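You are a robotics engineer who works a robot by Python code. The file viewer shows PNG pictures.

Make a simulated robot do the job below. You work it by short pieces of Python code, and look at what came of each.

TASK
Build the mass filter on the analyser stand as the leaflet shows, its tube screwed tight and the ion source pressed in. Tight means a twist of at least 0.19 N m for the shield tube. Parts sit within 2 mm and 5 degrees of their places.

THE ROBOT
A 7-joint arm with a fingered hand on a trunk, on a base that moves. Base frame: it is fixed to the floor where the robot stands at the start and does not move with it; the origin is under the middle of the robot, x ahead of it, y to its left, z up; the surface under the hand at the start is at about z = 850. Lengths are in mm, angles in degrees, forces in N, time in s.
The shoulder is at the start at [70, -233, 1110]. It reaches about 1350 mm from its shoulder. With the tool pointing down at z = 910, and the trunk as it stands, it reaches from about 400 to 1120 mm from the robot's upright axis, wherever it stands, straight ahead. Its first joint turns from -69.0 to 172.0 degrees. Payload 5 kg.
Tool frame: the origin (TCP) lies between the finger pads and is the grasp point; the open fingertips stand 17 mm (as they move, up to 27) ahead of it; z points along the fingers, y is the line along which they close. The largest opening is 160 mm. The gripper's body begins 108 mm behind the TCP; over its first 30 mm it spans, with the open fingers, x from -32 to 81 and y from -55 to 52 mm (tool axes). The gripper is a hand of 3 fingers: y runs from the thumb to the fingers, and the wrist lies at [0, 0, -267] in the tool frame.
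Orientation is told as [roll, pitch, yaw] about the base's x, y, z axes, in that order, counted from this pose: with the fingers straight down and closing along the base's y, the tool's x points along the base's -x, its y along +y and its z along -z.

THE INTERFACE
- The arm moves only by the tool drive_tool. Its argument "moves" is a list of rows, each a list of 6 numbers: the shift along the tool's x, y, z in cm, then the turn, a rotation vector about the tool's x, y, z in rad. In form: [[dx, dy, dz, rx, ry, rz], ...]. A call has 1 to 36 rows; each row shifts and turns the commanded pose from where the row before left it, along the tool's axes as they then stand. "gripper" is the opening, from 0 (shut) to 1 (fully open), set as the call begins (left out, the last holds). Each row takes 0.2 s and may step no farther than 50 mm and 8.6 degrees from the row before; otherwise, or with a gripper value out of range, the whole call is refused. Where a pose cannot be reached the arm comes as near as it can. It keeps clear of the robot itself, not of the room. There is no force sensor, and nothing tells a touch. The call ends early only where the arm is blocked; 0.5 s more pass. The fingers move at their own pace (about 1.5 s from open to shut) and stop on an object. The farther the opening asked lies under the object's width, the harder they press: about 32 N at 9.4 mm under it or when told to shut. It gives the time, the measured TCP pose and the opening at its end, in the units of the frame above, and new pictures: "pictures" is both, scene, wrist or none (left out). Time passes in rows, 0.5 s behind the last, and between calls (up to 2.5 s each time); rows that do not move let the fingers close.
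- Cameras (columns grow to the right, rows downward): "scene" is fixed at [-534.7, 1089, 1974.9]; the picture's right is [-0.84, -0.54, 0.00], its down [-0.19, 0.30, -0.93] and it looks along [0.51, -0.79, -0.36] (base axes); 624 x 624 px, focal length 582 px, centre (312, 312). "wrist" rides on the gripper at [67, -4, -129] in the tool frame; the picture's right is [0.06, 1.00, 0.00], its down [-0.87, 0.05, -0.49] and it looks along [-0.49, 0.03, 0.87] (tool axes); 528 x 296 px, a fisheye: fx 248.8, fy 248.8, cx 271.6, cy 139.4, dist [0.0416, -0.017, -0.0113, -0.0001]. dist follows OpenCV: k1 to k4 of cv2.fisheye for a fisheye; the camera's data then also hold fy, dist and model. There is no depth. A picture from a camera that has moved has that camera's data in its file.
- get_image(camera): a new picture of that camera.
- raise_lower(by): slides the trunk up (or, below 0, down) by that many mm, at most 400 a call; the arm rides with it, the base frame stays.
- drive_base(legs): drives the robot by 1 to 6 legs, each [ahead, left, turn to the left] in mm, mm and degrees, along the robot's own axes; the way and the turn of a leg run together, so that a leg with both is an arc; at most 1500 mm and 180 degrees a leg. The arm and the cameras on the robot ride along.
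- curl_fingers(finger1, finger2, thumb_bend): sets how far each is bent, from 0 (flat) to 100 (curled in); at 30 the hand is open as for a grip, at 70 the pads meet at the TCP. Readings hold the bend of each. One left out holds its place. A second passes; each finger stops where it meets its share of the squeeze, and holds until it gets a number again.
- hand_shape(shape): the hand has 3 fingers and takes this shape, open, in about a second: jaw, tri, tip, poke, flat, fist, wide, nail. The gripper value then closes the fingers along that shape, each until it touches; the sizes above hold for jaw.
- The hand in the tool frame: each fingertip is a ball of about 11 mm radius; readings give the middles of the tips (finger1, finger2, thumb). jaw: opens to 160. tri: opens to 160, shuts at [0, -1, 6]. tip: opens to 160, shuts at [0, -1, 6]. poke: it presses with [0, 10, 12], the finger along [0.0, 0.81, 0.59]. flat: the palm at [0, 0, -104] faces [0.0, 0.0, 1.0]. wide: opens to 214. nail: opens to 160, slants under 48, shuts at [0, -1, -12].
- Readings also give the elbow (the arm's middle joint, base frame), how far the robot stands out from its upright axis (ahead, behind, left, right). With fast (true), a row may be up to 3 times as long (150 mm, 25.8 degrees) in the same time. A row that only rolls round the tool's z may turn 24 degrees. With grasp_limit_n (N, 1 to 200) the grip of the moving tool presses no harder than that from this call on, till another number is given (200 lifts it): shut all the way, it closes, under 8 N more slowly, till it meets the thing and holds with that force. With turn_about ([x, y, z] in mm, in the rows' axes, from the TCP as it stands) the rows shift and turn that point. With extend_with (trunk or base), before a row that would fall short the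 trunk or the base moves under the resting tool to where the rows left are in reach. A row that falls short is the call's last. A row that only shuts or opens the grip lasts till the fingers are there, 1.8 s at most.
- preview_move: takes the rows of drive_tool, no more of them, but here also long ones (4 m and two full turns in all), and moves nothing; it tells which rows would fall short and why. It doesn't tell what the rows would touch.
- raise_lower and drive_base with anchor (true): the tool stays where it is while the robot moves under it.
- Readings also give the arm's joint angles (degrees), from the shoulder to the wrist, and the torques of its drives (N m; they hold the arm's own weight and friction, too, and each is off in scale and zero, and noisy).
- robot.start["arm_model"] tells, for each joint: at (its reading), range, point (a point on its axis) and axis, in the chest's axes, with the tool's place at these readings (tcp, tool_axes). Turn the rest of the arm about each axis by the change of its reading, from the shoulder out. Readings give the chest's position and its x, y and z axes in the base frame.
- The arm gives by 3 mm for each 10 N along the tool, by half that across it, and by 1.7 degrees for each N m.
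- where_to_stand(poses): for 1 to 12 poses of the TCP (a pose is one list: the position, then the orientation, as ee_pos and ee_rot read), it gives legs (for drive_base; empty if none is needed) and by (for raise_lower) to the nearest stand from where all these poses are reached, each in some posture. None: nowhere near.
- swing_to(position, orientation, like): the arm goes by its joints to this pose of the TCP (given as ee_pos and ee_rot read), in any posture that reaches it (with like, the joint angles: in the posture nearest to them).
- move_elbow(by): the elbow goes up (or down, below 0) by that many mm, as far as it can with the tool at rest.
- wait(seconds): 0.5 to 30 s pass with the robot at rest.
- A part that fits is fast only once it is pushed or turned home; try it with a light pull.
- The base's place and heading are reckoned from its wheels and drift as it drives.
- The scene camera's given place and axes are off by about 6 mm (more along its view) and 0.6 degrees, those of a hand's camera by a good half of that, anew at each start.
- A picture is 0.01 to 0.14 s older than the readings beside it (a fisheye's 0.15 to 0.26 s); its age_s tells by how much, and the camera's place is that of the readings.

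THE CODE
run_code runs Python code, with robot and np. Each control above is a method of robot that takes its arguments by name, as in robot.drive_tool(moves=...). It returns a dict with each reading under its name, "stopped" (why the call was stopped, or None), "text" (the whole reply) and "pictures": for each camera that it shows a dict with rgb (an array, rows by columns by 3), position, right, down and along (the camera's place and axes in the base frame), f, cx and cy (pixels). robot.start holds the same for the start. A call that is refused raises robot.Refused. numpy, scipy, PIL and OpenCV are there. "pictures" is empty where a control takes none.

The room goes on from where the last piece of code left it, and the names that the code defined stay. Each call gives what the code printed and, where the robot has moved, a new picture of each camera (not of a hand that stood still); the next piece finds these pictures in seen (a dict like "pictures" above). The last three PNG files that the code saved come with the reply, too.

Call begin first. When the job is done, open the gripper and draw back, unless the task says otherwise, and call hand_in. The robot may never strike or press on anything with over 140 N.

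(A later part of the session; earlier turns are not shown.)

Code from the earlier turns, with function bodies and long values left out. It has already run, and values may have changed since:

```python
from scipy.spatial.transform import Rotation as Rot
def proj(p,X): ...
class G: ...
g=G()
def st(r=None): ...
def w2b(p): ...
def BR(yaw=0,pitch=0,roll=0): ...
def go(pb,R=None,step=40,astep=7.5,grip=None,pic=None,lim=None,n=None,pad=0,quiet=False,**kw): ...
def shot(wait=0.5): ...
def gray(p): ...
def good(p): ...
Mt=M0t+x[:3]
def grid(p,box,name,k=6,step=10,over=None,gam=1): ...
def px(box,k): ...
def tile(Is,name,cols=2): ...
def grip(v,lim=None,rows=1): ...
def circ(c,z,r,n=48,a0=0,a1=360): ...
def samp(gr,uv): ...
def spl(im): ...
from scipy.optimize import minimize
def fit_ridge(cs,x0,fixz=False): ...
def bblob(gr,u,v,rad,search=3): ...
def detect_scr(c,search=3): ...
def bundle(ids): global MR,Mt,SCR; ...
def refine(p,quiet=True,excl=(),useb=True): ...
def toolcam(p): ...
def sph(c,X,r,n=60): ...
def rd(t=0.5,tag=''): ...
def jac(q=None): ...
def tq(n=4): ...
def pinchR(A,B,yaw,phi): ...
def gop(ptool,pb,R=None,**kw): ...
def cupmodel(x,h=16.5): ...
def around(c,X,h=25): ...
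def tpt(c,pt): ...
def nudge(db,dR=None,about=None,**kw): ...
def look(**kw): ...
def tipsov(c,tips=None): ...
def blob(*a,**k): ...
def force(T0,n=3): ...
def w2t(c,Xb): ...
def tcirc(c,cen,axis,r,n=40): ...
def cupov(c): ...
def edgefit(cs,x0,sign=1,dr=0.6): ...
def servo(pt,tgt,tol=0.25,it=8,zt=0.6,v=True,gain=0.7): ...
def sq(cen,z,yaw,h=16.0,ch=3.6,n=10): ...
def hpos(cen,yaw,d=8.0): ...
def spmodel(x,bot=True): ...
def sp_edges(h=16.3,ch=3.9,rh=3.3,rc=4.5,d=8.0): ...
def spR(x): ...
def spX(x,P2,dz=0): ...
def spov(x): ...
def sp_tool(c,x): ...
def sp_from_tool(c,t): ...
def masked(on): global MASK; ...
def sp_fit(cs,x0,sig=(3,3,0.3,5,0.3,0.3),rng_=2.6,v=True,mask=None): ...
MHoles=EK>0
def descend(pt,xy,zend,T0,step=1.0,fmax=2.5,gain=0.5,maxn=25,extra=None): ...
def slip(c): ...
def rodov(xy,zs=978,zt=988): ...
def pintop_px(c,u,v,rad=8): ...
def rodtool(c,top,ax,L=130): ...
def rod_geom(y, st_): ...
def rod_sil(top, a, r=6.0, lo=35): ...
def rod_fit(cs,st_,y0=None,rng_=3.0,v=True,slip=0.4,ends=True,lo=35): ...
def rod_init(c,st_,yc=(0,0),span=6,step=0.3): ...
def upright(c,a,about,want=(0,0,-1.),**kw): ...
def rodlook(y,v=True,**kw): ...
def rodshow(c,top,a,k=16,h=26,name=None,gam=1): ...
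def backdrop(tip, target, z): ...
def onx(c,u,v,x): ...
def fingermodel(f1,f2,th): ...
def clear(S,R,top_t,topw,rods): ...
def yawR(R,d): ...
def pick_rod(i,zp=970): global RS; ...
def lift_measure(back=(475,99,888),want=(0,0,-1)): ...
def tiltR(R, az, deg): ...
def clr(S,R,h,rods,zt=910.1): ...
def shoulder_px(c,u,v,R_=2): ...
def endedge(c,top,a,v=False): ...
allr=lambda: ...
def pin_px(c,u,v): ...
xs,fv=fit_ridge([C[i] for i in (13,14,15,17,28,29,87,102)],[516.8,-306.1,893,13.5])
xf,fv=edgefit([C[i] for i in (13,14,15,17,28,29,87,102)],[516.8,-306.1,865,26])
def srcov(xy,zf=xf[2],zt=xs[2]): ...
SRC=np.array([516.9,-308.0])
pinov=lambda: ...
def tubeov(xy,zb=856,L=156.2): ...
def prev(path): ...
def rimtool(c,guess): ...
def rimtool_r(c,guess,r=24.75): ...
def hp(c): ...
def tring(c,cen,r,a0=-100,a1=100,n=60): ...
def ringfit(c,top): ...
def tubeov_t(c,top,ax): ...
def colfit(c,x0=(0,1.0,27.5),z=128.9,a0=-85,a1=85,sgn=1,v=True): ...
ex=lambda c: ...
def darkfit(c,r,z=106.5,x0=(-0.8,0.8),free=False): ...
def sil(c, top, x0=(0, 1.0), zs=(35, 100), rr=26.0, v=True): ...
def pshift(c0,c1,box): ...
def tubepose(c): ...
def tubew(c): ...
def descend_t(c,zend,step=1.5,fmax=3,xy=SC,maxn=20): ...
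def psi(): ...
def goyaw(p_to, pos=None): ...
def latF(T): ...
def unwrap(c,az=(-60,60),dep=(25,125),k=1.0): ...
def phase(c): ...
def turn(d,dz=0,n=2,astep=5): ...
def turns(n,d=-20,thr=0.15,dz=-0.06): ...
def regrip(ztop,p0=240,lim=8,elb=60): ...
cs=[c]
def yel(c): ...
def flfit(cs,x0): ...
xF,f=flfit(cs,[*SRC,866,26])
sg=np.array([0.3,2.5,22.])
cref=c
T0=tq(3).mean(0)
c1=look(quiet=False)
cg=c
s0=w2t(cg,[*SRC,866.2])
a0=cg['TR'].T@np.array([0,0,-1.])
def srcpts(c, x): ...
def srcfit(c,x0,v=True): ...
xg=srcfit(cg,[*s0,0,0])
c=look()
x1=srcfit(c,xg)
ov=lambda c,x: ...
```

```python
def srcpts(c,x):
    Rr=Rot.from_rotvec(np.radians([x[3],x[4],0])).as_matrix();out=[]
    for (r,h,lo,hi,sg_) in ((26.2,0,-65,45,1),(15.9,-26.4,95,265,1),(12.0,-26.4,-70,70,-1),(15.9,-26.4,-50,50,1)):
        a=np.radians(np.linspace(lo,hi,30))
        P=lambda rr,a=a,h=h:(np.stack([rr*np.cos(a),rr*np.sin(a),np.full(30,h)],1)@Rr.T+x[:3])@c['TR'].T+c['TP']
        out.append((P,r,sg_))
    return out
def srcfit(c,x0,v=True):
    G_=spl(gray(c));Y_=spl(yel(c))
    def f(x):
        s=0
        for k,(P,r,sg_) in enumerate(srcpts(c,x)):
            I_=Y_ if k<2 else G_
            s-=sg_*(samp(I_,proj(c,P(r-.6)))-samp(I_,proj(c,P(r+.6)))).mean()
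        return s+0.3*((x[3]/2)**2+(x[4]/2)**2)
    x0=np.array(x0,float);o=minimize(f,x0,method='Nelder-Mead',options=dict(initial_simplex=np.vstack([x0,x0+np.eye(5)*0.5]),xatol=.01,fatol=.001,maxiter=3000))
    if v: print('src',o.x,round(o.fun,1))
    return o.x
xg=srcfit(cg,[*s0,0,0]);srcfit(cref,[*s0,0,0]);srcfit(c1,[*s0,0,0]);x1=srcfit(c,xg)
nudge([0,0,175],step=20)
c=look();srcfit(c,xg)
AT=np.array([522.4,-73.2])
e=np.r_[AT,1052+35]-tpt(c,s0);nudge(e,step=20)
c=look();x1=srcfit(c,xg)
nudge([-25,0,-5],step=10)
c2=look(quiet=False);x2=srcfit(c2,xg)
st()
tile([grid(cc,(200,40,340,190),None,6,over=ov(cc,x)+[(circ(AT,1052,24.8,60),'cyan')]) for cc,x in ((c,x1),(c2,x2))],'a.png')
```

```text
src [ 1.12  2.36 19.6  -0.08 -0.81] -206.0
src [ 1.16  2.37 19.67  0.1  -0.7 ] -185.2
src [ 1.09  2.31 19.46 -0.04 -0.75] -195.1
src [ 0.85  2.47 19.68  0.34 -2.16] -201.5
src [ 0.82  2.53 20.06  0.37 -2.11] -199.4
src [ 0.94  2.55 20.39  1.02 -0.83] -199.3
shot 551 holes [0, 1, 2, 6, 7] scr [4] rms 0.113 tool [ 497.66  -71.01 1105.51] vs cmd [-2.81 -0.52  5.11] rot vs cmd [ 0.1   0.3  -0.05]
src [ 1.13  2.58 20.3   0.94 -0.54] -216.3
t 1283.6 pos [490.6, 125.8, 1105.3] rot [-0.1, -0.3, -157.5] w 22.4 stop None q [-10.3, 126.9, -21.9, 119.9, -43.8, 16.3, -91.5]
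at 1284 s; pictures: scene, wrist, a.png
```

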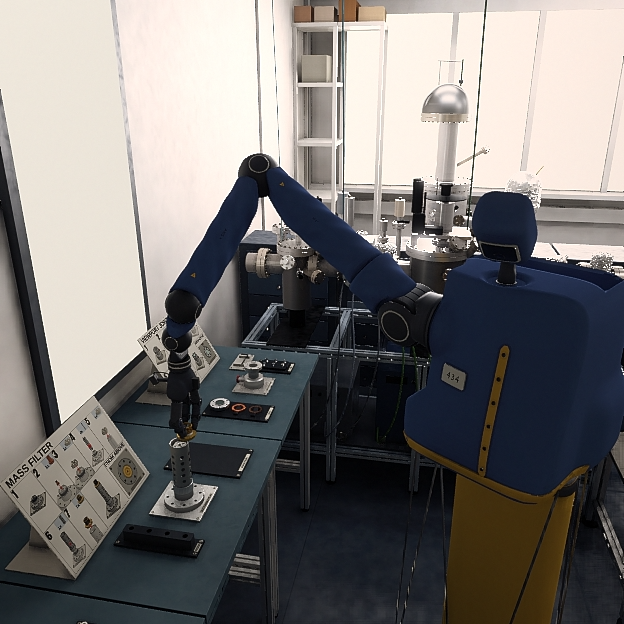

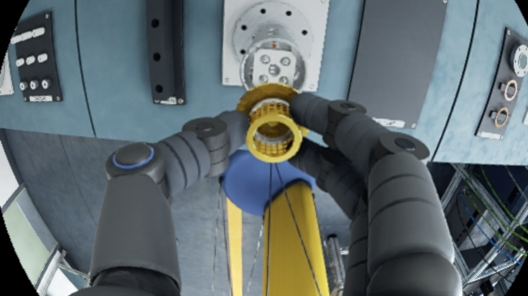

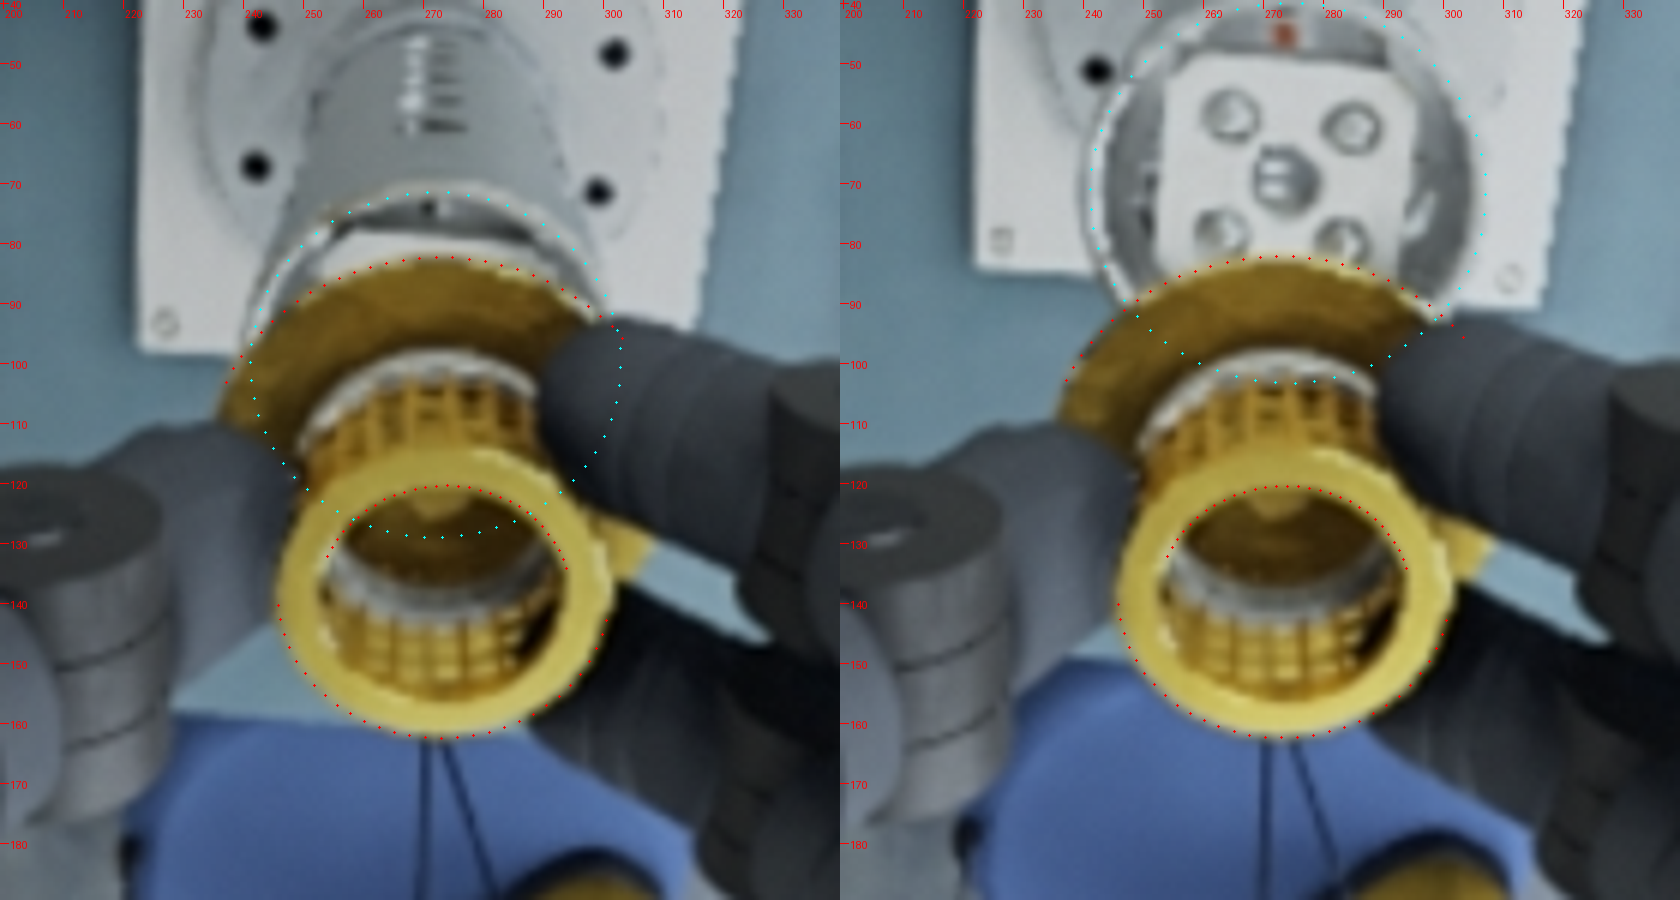

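```python
G_=spl(gray(c2))
def f(y): return -(samp(G_,proj(c2,circ(y[:2],1052,y[2]+.6,60,-110,110)))-samp(G_,proj(c2,circ(y[:2],1052,y[2]-.6,60,-110,110)))).mean()
y0=np.r_[AT,23.5];o=minimize(f,y0,method='Nelder-Mead',options=dict(initial_simplex=np.vstack([y0,y0+np.eye(3)*.5])));print(o.x,o.fun)
print(sp_fit([c2],[*AT,1042,-1,0,0],sig=(3,3,.2,5,.5,.5),mask=MHoles))
AT=np.array([522.6,-73.05])
sf=np.array([0.45,2.65,22.8]);sa=Rot.from_rotvec(np.radians([0.7,0,0])).apply(a0);sb=sf+10*sa
c=look();print(upright(c,sa,sb))
c=look();nudge(np.r_[AT,1062]-tpt(c,sb),step=10)
c=servo(sb,[*AT,1055.5],tol=0.3,it=5);srcfit(c,xg)
T0=tq(4).mean(0)
c=descend(sb,AT,1044.5,T0,step=1.0,fmax=3,extra=lambda c:srcfit(c,xg,False))
p=robot.get_image(camera='scene')['pictures']['scene']
tile([grid(c,(200,30,340,180),None,6),grid(p,(150,400,225,475),None,12)],'a.png')
```

```text
[523.14 -73.18  23.31] -45.06142994958645
spacer [ 522.26  -73.11 1041.98   -1.35   -0.1     0.03] offs [-0.   -0.5  -0.09] n [68] sd [0.09 0.07 0.2  0.4  0.51 0.49]
[ 522.26  -73.11 1041.98   -1.35   -0.1     0.03]
[-0.78  0.01  0.  ]
  err [ 0.51  0.22 -6.46] [0, 1, 2, 5, 6, 7]
  err [-0.32  0.18  0.14] [0, 1, 2, 5, 6, 7]
  err [-0.43  0.23  0.27] [0, 1, 2, 5, 6, 7]
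  err [-0.32  0.22  0.2 ] [0, 1, 2, 5, 6, 7]
  err [ 0.22 -0.19  0.42] [0, 1, 2, 5, 6, 7]
src [ 1.17  2.47 20.27  1.28 -0.51] -206.0
[ 521.97  -73.1  1054.  ] F [-0.32  0.11  0.34] [0, 1, 2, 5, 6, 7] [ 1.34  2.55 20.03 -0.01 -0.09]
[ 522.56  -73.2  1053.05] F [-0.16  0.07  0.5 ] [0, 1, 2, 5, 6, 7] [ 1.36  2.54 20.04  0.18 -0.19]
[ 523.12  -72.89 1051.95] F [-0.34  0.24  0.16] [0, 1, 2, 5, 6, 7] [ 1.73  2.53 19.75  0.16  0.23]
[ 522.72  -73.08 1050.98] F [-0.36  0.69 -0.33] [0, 1, 2, 5, 6, 7] [ 1.75  2.54 19.75  0.11  0.3 ]
[ 522.54  -73.24 1050.16] F [-0.14 -0.02  0.57] [0, 1, 2, 5, 6, 7] [ 1.76  2.5  19.74  0.22  0.29]
[ 522.08  -72.45 1049.16] F [-0.16  0.67 -0.56] [0, 1, 2, 5, 6, 7] [ 1.65  2.55 19.83  0.21  0.11]
[ 522.48  -72.73 1048.85] F [-0.12 -0.38  0.87] [0, 1, 2, 5, 6, 7] [ 1.74  2.63 19.73 -0.02  0.17]
[ 522.84  -72.92 1047.41] F [-0.94 -0.03  1.28] [0, 1, 2, 5, 6, 7] [ 1.5   2.6  19.94  0.09 -0.09]
[ 522.4   -73.07 1046.2 ] F [-0.39  0.19  0.99] [0, 1, 2, 5, 6, 7] [ 1.5   2.52 19.92  0.23 -0.1 ]
[ 523.32  -72.97 1045.53] F [-0.2  0.5  0.1] [0, 1, 2, 5, 6, 7] [ 1.09  2.56 20.2   0.15 -0.82]
[ 522.95  -73.19 1044.44] F [-0.48 -0.45  0.74] [0, 1, 2, 5, 6, 7] [ 1.25  2.56 20.19  0.14 -0.33]
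at 1310 s; pictures: scene, wrist, a.png
```

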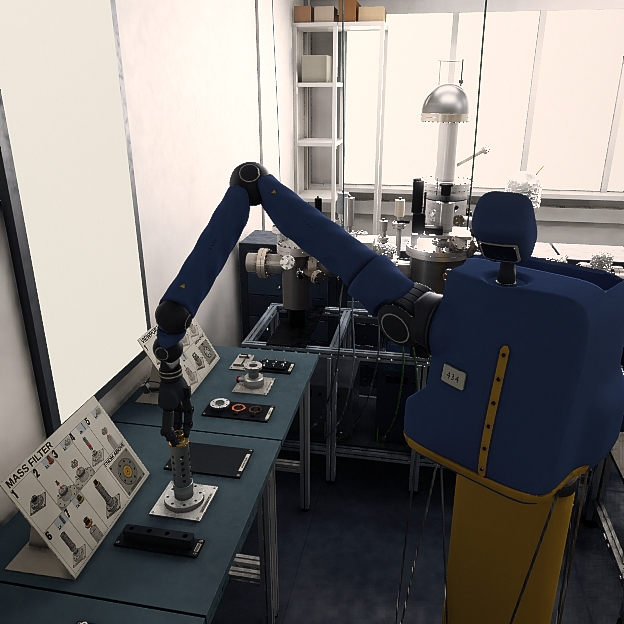

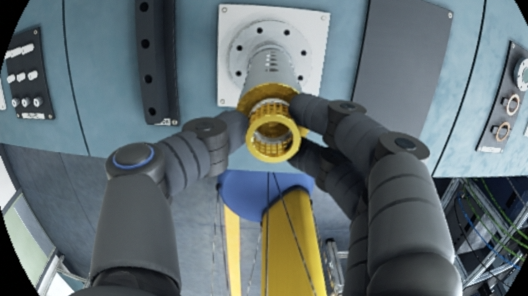

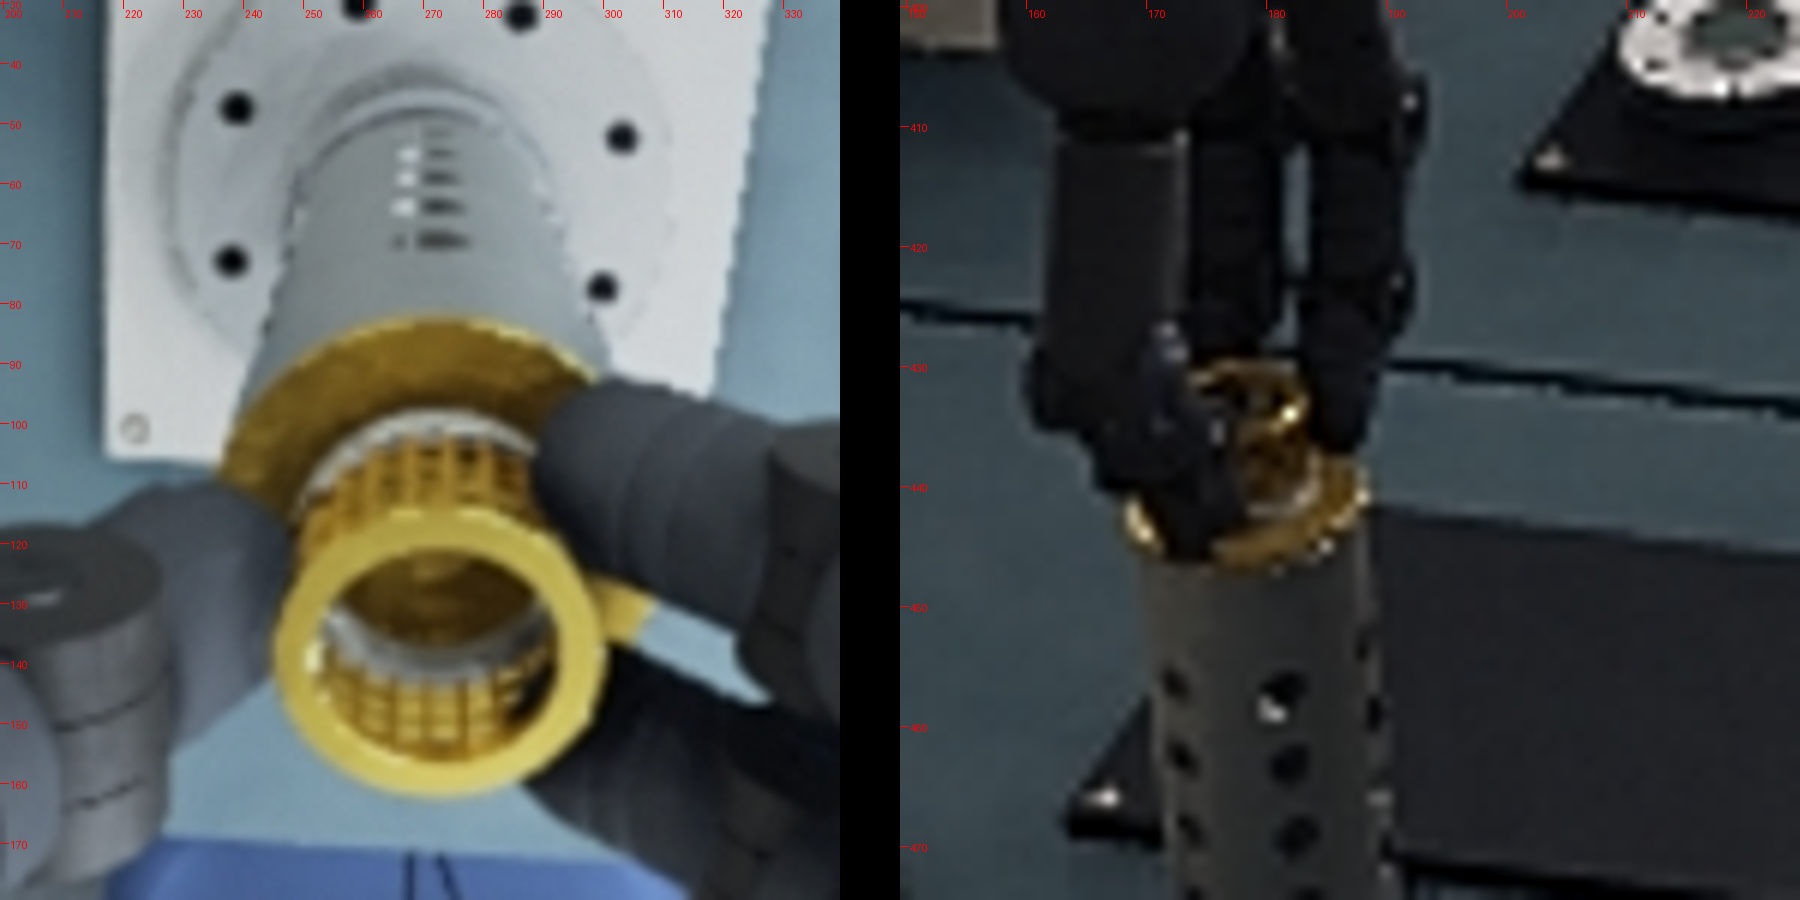

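```python
c=descend(sb,AT,1038,T0,step=0.8,fmax=4,extra=lambda c:(srcfit(c,xg,False),(c['TP']-g.cp)[2].round(1)))
p=robot.get_image(camera='scene')['pictures']['scene']
tile([grid(c,(200,30,340,180),None,6),grid(p,(150,400,225,475),None,12)],'a.png')
```

```text
[ 522.51  -73.45 1044.15] F [-1.07 -0.07 -0.37] [0, 1, 2, 5, 6, 7] (array([ 1.3 ,  2.49, 20.14,  0.37, -0.17]), np.float64(4.1))
[ 522.43  -73.51 1043.99] F [-2.28 -0.23 -1.23] [0, 1, 2, 5, 6, 7] (array([ 1.36,  2.43, 19.86,  0.44, -0.31]), np.float64(4.8))
[ 522.45  -72.86 1043.59] F [-2.61  1.   -4.31] [0, 1, 2, 5, 6, 7] (array([ 1.45,  2.87, 19.37,  0.65, -0.4 ]), np.float64(5.2))
at 1314 s; pictures: scene, wrist, a.png
```

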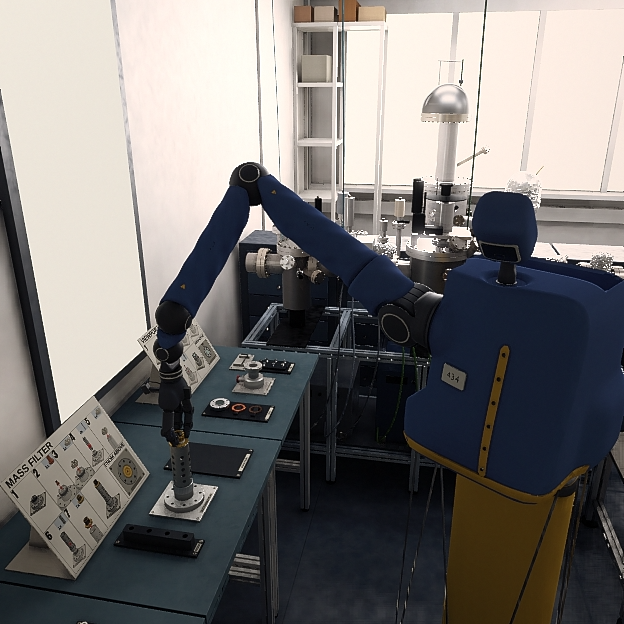

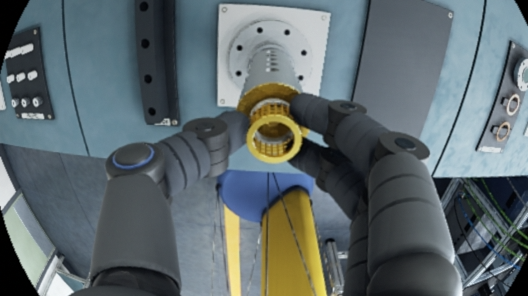

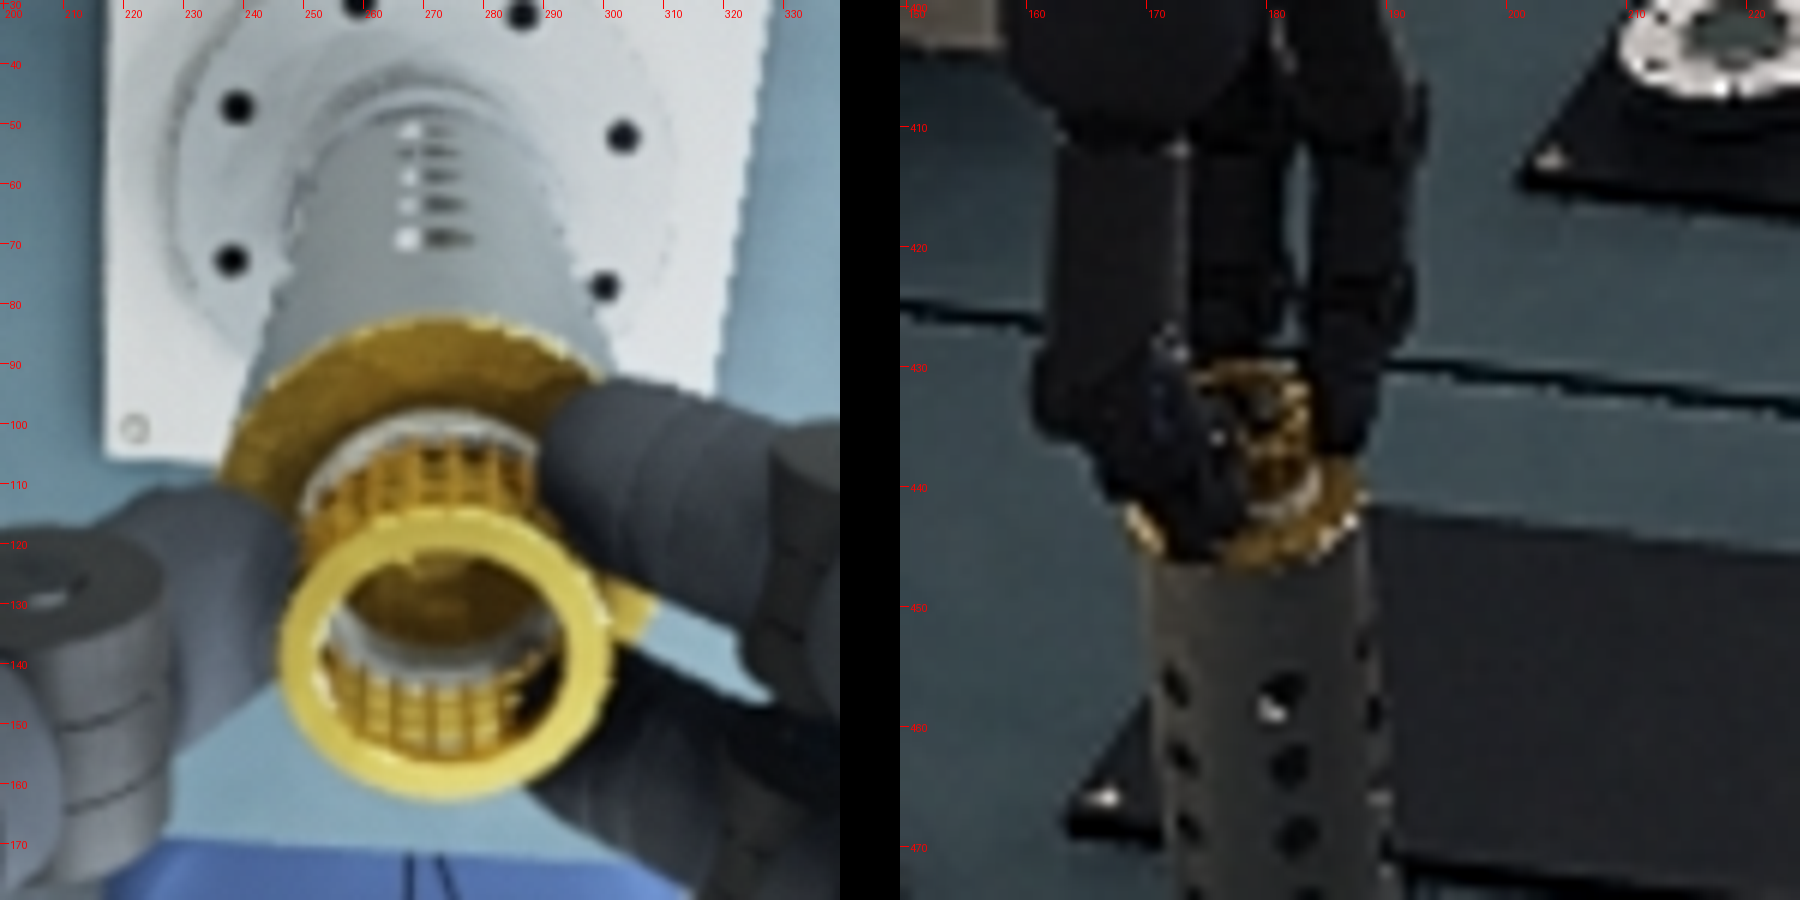

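```python
def srcw(c):
    x=srcfit(c,[1.3,2.5,19.5,0,-.4],False);return tpt(c,x[:3]),x
grip(0,lim=14);rd(0.6)
c=refine(shot(0));print(srcw(c))
for i in range(14):
    T=tq(1)[0];d=np.clip(-0.1*latF(T),-.4,.4)
    nudge([d[0],d[1],-1.3]);F=force(T0,2);c=refine(shot(0));w,x=srcw(c)
    print('TCP',w2b(c['TP']),'src',w,x[2:].round(1),'F',F.round(1),'dz cmd',(c['TP']-g.cp)[2].round(1),'w',g.last['width'])
    if F[2]<-30: break
p=robot.get_image(camera='scene')['pictures']['scene']
tile([grid(c,(200,30,340,180),None,6),grid(p,(150,400,225,475),None,12)],'a.png');rd(0.5)
```

```text
grip 0 w 22.8 tips [[14.6, 20.9, 6.1], [-14.8, 21.6, 5.5], [0.3, -22.0, 4.0]] bend [65.0, 65.0, 64.0] None
 w 22.6 tips [[14.6, 20.9, 6.1], [-14.8, 21.6, 5.5], [0.3, -22.0, 4.0]] bend [65.0, 65.0, 64.0]
(array([ 523.35,  -72.96, 1057.09]), array([ 1.36,  2.81, 19.18,  0.9 , -0.63]))
TCP [ 522.09  -69.93 1076.07] src [ 523.38  -72.94 1057.  ] [19.1  1.  -0.5] F [-1.6  0.1 -5. ] dz cmd 6.2 w 22.6
TCP [ 522.33  -69.74 1075.32] src [ 523.36  -72.96 1056.59] [18.8  0.6 -0.2] F [ 1.7  1.3 -9.2] dz cmd 6.7 w 22.6
TCP [ 522.21  -69.93 1075.02] src [ 523.43  -73.07 1056.81] [18.2  0.5 -0.4] F [-0.6  0.4 -8.9] dz cmd 7.7 w 23.1
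TCP [ 522.29  -69.81 1074.72] src [ 523.48  -72.91 1056.75] [18.   0.7 -0.4] F [ -0.6   1.7 -12.4] dz cmd 8.7 w 23.2
TCP [ 522.36  -69.78 1074.44] src [ 523.49  -72.87 1056.75] [17.7  0.7 -0.4] F [  0.8   1.4 -15.1] dz cmd 9.8 w 23.4
TCP [ 522.3   -69.87 1074.02] src [ 523.48  -72.9  1056.56] [17.5  1.  -0.1] F [  0.5   1.6 -16.7] dz cmd 10.6 w 23.3
TCP [ 522.33  -70.25 1073.7 ] src [ 523.53  -73.09 1056.75] [17.   0.7 -0.2] F [  1.5   0.8 -19.8] dz cmd 11.6 w 23.9
TCP [ 522.26  -69.97 1073.67] src [ 523.48  -72.75 1056.68] [17.   0.9 -0.2] F [ -2.3   1.3 -20.8] dz cmd 12.9 w 24.0
TCP [ 522.19  -70.41 1073.09] src [ 523.17  -72.9  1056.28] [16.9  0.7 -0.4] F [  1.8   1.1 -24.1] dz cmd 13.6 w 24.2
TCP [ 522.23  -70.7  1073.07] src [ 523.38  -72.95 1056.7 ] [16.4  0.9 -0.4] F [ -2.8   1.6 -26.2] dz cmd 14.9 w 24.9
TCP [ 522.26  -71.09 1073.  ] src [ 523.31  -72.92 1056.62] [16.4  1.2 -0.5] F [ -0.8   1.3 -29.3] dz cmd 16.1 w 25.2
TCP [ 522.25  -71.2  1072.82] src [ 523.27  -72.94 1056.49] [16.4  1.1 -0.4] F [ -0.3   1.1 -32.2] dz cmd 17.2 w 25.4
 w 25.4 tips [[14.7, 18.8, 5.2], [-14.9, 20.7, 4.8], [-0.3, -22.7, 4.1]] bend [66.0, 66.0, 64.0]
at 1338 s; pictures: scene, wrist, a.png
```

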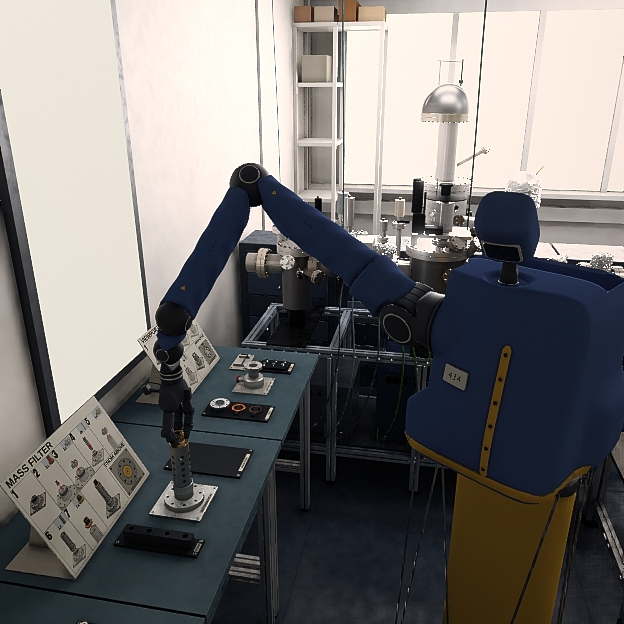

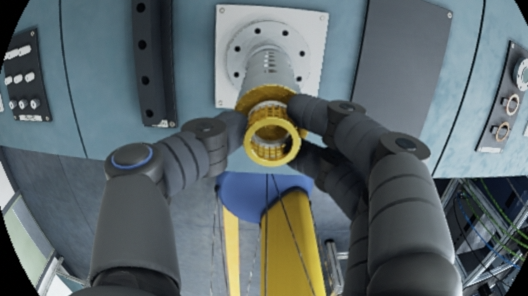

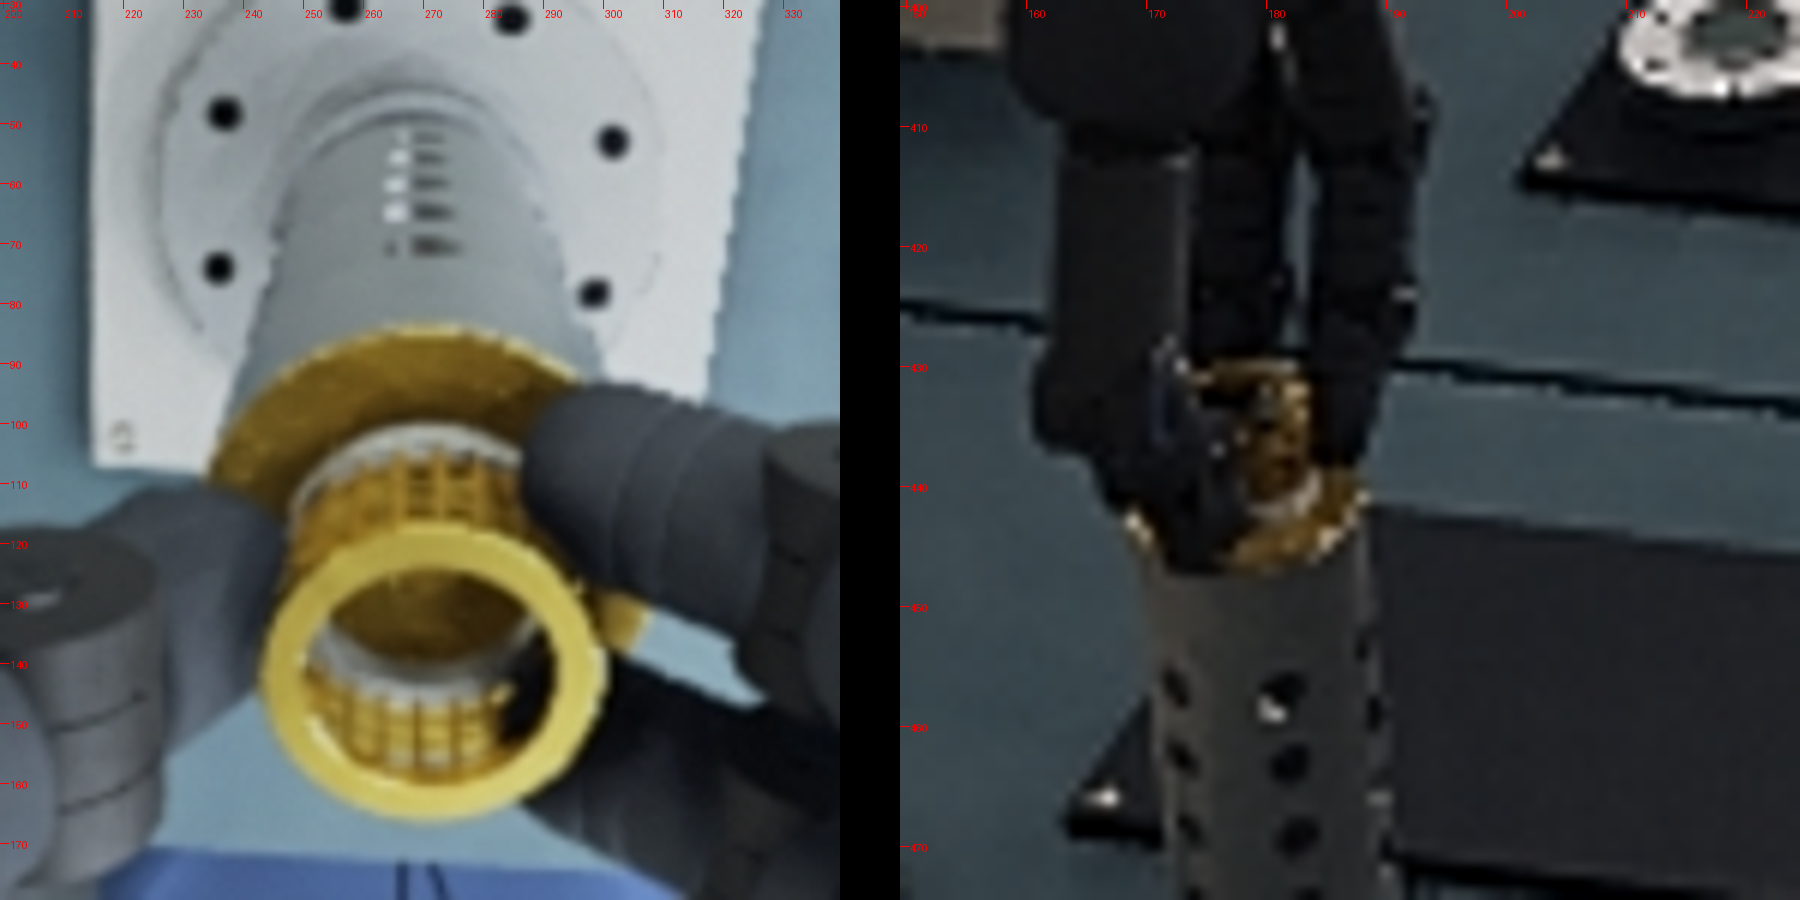

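```python
nudge([0,0,8],step=2)
for i in range(8):
    T=tq(1)[0];d=np.clip(-0.1*latF(T),-.4,.4)
    nudge([d[0],d[1],1.2]);F=force(T0,3);c=refine(shot(0));w,x=srcw(c)
    print('TCP',w2b(c['TP']),'src',w,x[2:].round(1),'F',F.round(1),'dz cmd',(c['TP']-g.cp)[2].round(1),'w',g.last['width'])
    if F[2]>4.0 or w[2]>1058.5: break
p=robot.get_image(camera='scene')['pictures']['scene']
tile([grid(c,(200,30,340,180),None,6),grid(p,(150,400,225,475),None,12)],'a.png');rd(0.5)
```

```text
TCP [ 522.47  -70.52 1073.7 ] src [ 523.48  -72.56 1056.81] [16.9  0.7 -0.5] F [ -0.9   0.  -11.6] dz cmd 8.9 w 24.4
TCP [ 522.    -70.62 1073.6 ] src [ 523.24  -72.73 1056.37] [17.3  0.6 -0.1] F [-3.7  0.1 -9.3] dz cmd 7.6 w 24.5
TCP [ 522.19  -70.53 1073.79] src [ 523.37  -72.76 1056.45] [17.4  0.6  0.1] F [-1.8  0.4 -8. ] dz cmd 6.6 w 24.3
TCP [ 522.14  -70.75 1073.96] src [ 523.28  -72.64 1056.45] [17.5  0.3 -0.1] F [-1.5 -1.3 -5. ] dz cmd 5.6 w 23.8
TCP [ 522.02  -70.75 1074.36] src [ 523.13  -72.77 1056.55] [17.8  0.2 -0.4] F [-2.2 -0.4 -2.8] dz cmd 4.8 w 23.7
TCP [ 521.89  -70.91 1074.76] src [ 523.23  -72.75 1056.59] [18.2  0.5  0. ] F [-2.7  0.2 -0.8] dz cmd 4.0 w 22.3
TCP [ 522.53  -71.06 1075.12] src [ 523.45  -73.05 1056.89] [18.3  0.1 -0.4] F [ 1.5  0.6 -0.9] dz cmd 3.2 w 22.1
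TCP [ 522.28  -71.09 1075.59] src [ 523.45  -72.93 1056.58] [19.   0.5 -0. ] F [-1.6 -0.6  5.5] dz cmd 2.4 w 21.8
 w 21.8 tips [[15.2, 19.8, 5.9], [-14.9, 19.7, 5.8], [0.2, -24.0, 4.7]] bend [66.0, 66.0, 64.0]
at 1359 s; pictures: scene, wrist, a.png
```

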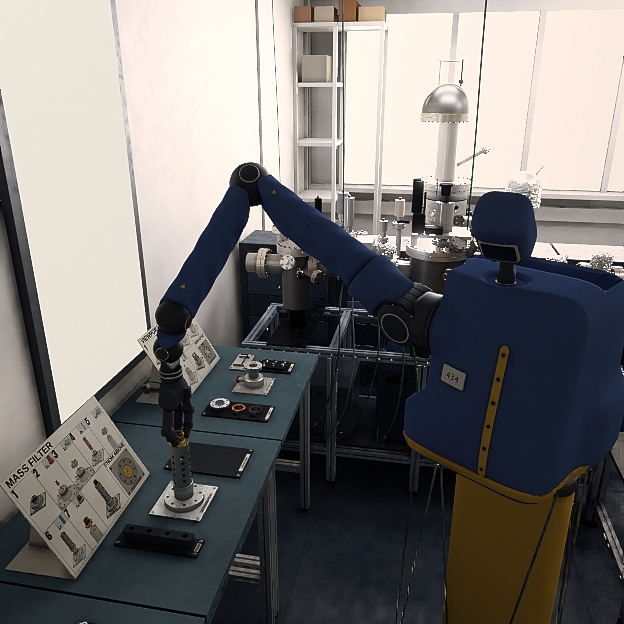

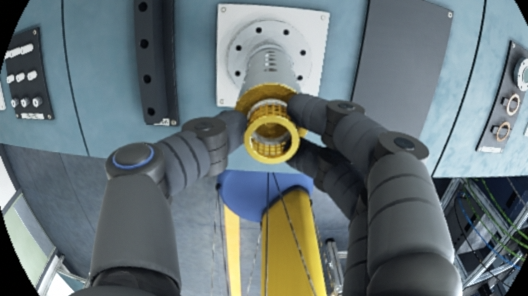

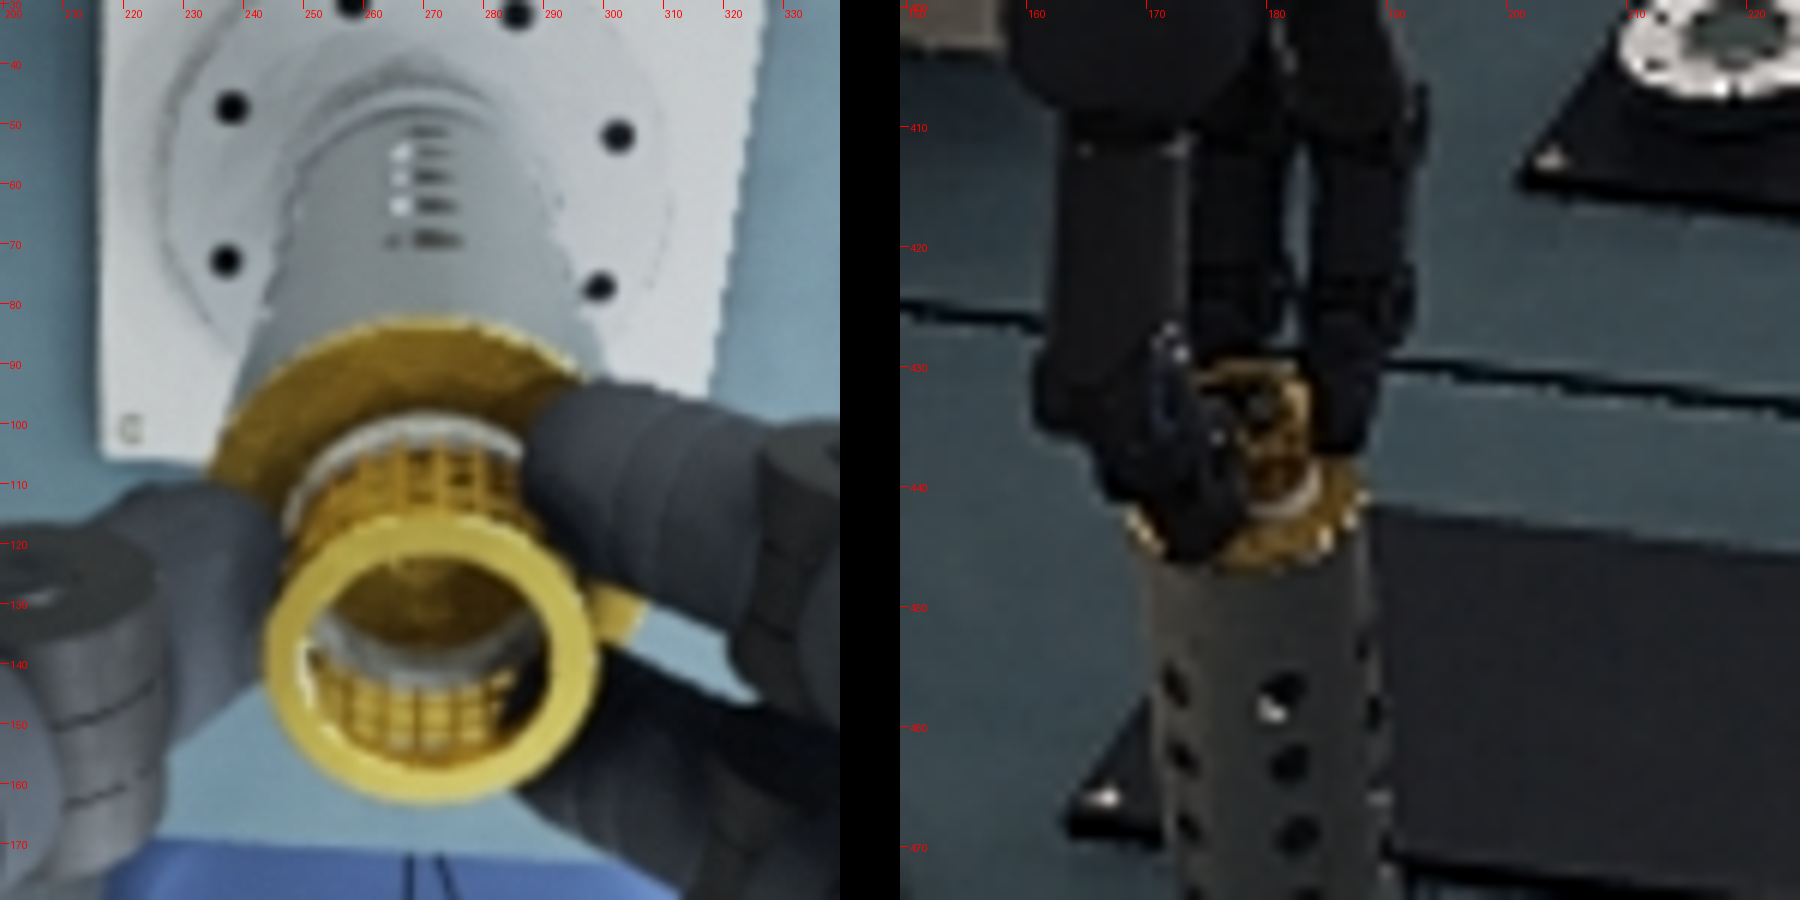

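```python
def stepz(dz,n=3,**k):
    T=tq(1)[0];d=np.clip(-0.1*latF(T),-.4,.4)
    nudge([d[0],d[1],dz],**k);F=force(T0,n);c=refine(shot(0));w,x=srcw(c)
    print('TCP',w2b(c['TP']),'src',w,x[2:].round(1),'F',F.round(1),'dz cmd',(c['TP']-g.cp)[2].round(1),'w',g.last['width']);return c,F,w
c,F,w=stepz(1.2,4)
for dz in (-6,-5,-4,-3): 
    c,F,w=stepz(dz,2,step=1.5)
    if F[2]<-33: break
nudge([0,0,float((c['TP']-g.cp)[2]-4.3)],step=2)
c,F,w=stepz(0,2)
grip(64/160);rd(0.8)
c=look();print(srcw(c));cs=[c]
nudge([0,0,45],step=10)
c=look();cs.append(c)
p=robot.get_image(camera='scene')['pictures']['scene']
tile([grid(cs[0],(200,30,340,180),None,6),grid(p,(140,415,230,525),None,9)],'a.png')
```

```text
TCP [ 522.24  -71.11 1075.91] src [ 523.39  -72.81 1056.7 ] [19.2  0.8 -0.2] F [-1.2 -0.3  5.7] dz cmd 1.5 w 21.6
TCP [ 522.09  -71.2  1074.74] src [ 523.22  -72.96 1056.62] [18.1  0.6 -0.3] F [-1.5 -0.5 -3.8] dz cmd 6.4 w 21.9
TCP [ 522.2   -70.92 1073.83] src [ 523.37  -72.96 1056.71] [17.1  0.1 -0.3] F [  1.    1.4 -13.8] dz cmd 10.5 w 22.4
TCP [ 522.51  -71.23 1073.25] src [ 523.55  -73.03 1056.61] [16.7  0.5 -0.5] F [  3.2   1.7 -24.5] dz cmd 13.9 w 23.2
TCP [ 522.56  -71.33 1073.04] src [ 523.51  -73.15 1056.52] [16.5  0.1 -0.5] F [  3.    2.1 -30.6] dz cmd 16.7 w 23.9
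TCP [ 522.03  -71.07 1074.23] src [ 523.16  -72.99 1056.51] [17.7  0.1 -0.4] F [-1.4  0.9 -4. ] dz cmd 5.5 w 22.8
grip 0.4 w 64.6 tips [[14.9, 43.0, 5.8], [-15.4, 43.2, 5.8], [0.0, -44.2, 5.1]] bend [54.0, 54.0, 54.0] None
 w 64.5 tips [[14.9, 43.0, 5.8], [-15.4, 43.2, 5.8], [0.0, -44.2, 5.1]] bend [54.0, 54.0, 54.0]
(array([ 522.98,  -72.66, 1055.66]), array([ 1.16,  1.16, 16.62,  1.33, -0.38]))
at 1379 s; pictures: scene, wrist, a.png
```

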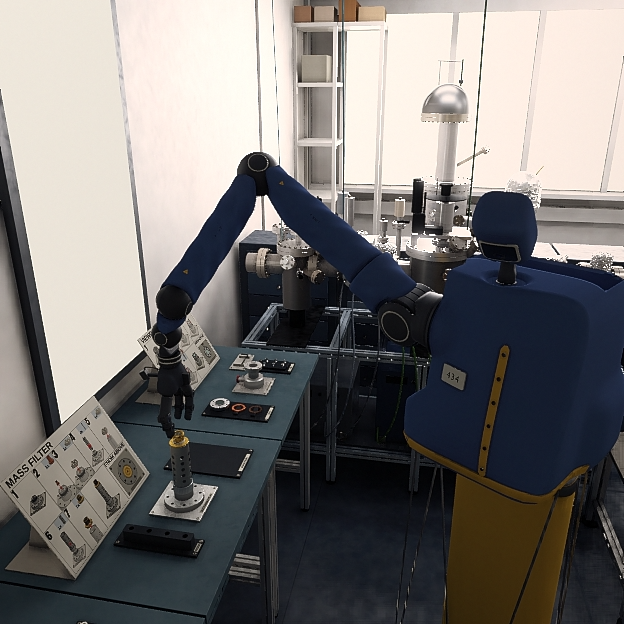

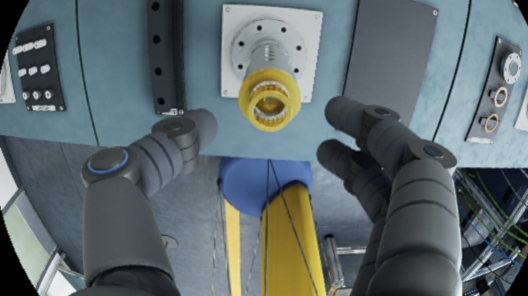

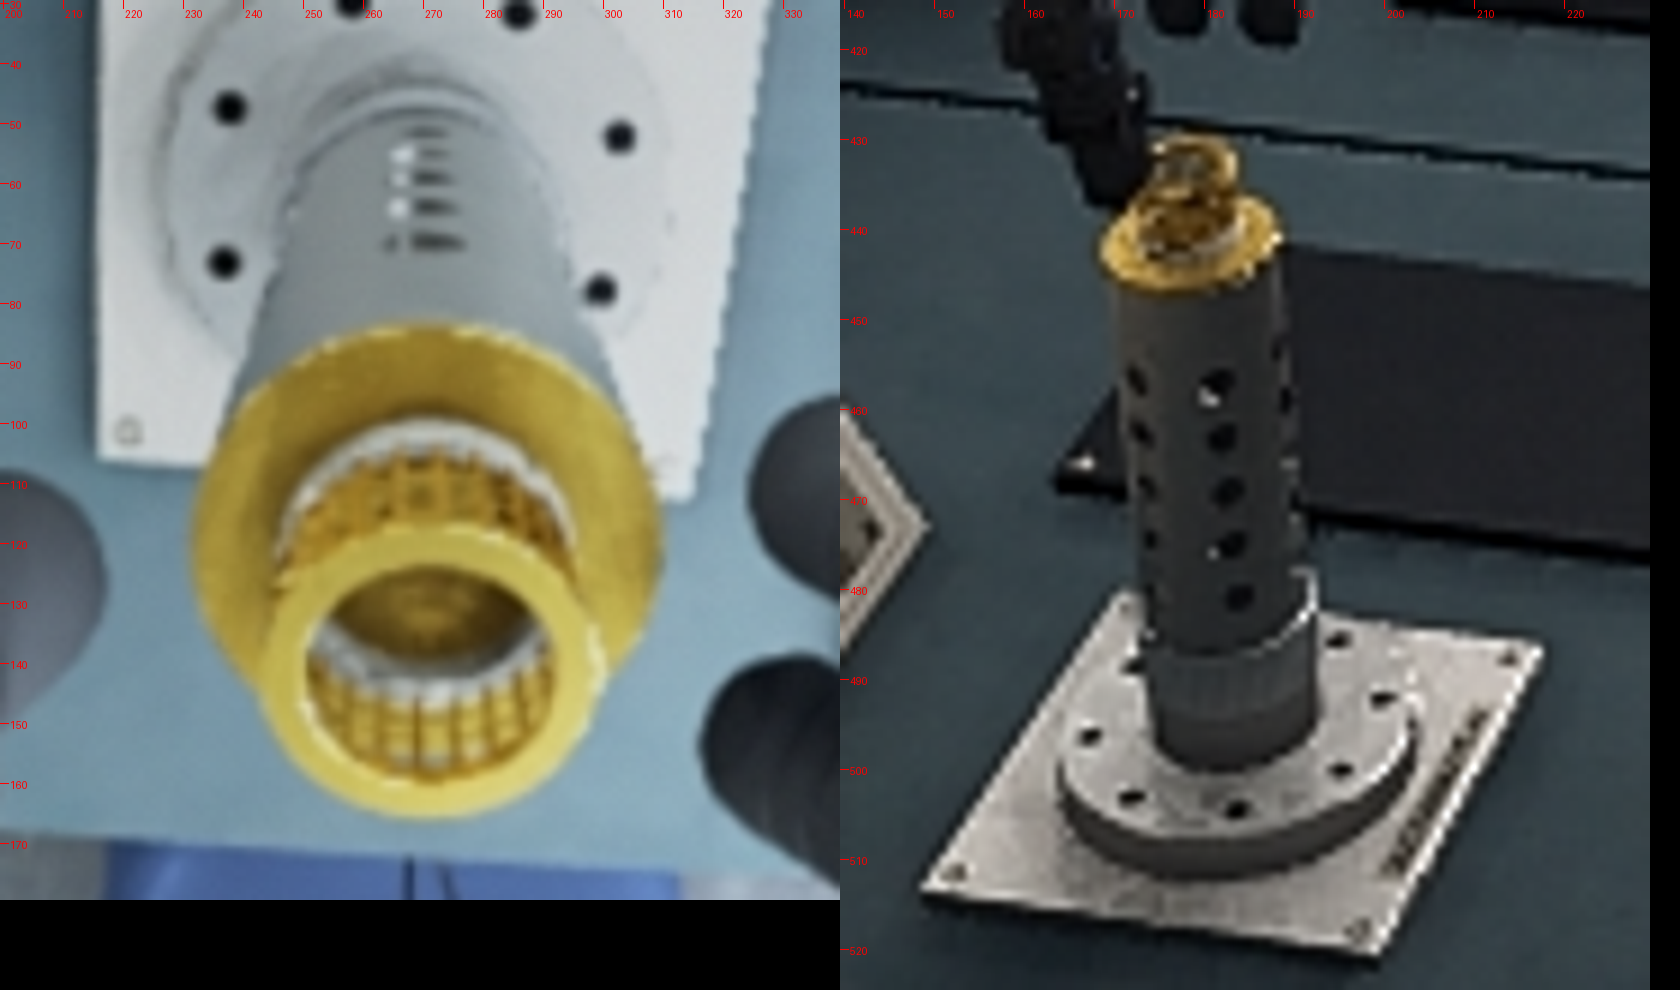

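```python
print(phase(cs[1]))
go([500,-73,1160],BR(180))
go([400,-73,1160],BR(180))
g.psi=180;goyaw(0)
Rv=BR(0,-40,0);print(w2b(Rv@[0,0,1]),w2b(Rv@Mt))
prev([([400,-73,1160],Rv),([425,-73,1025],Rv)]);st()
```

```text
(np.float64(-0.25), np.float64(4.054311680377708))
t 1380.3 at [ 500.19  -73.4  1164.1 ] err [ 0.19 -0.4   4.1 ] rot [ 0.   0.  -0.1] w 64.5 marg 17.0
t 1381.2 at [ 400.21  -74.09 1164.5 ] err [ 0.21 -1.09  4.5 ] rot [-0.1 -0.1 -0.1] w 64.5 marg 11.0
[ 0.64 -0.   -0.77] [-138.47   -2.56   53.43]
would fall short: row 1, 2 (row 1: joint 4 at its end (1 is at the shoulder); short by 0.0 mm and 19.0 degrees; another posture of the arm reaches the last pose; with extend_with the robot looks for a place from which the rows are in reach)
fingertips at the last pose, as now bent (base frame): [[396.0, 131.0, 1015.0], [417.0, 140.0, 1034.0], [440.0, 55.0, 1025.0]]
t 1386.5 pos [398.1, 85.1, 1162.9] rot [0.2, 0.3, 22.2] w 64.5 stop None q [4.8, 123.7, -20.3, 132.6, -56.6, 15.4, 95.4]
at 1386 s; pictures: scene, wrist
```

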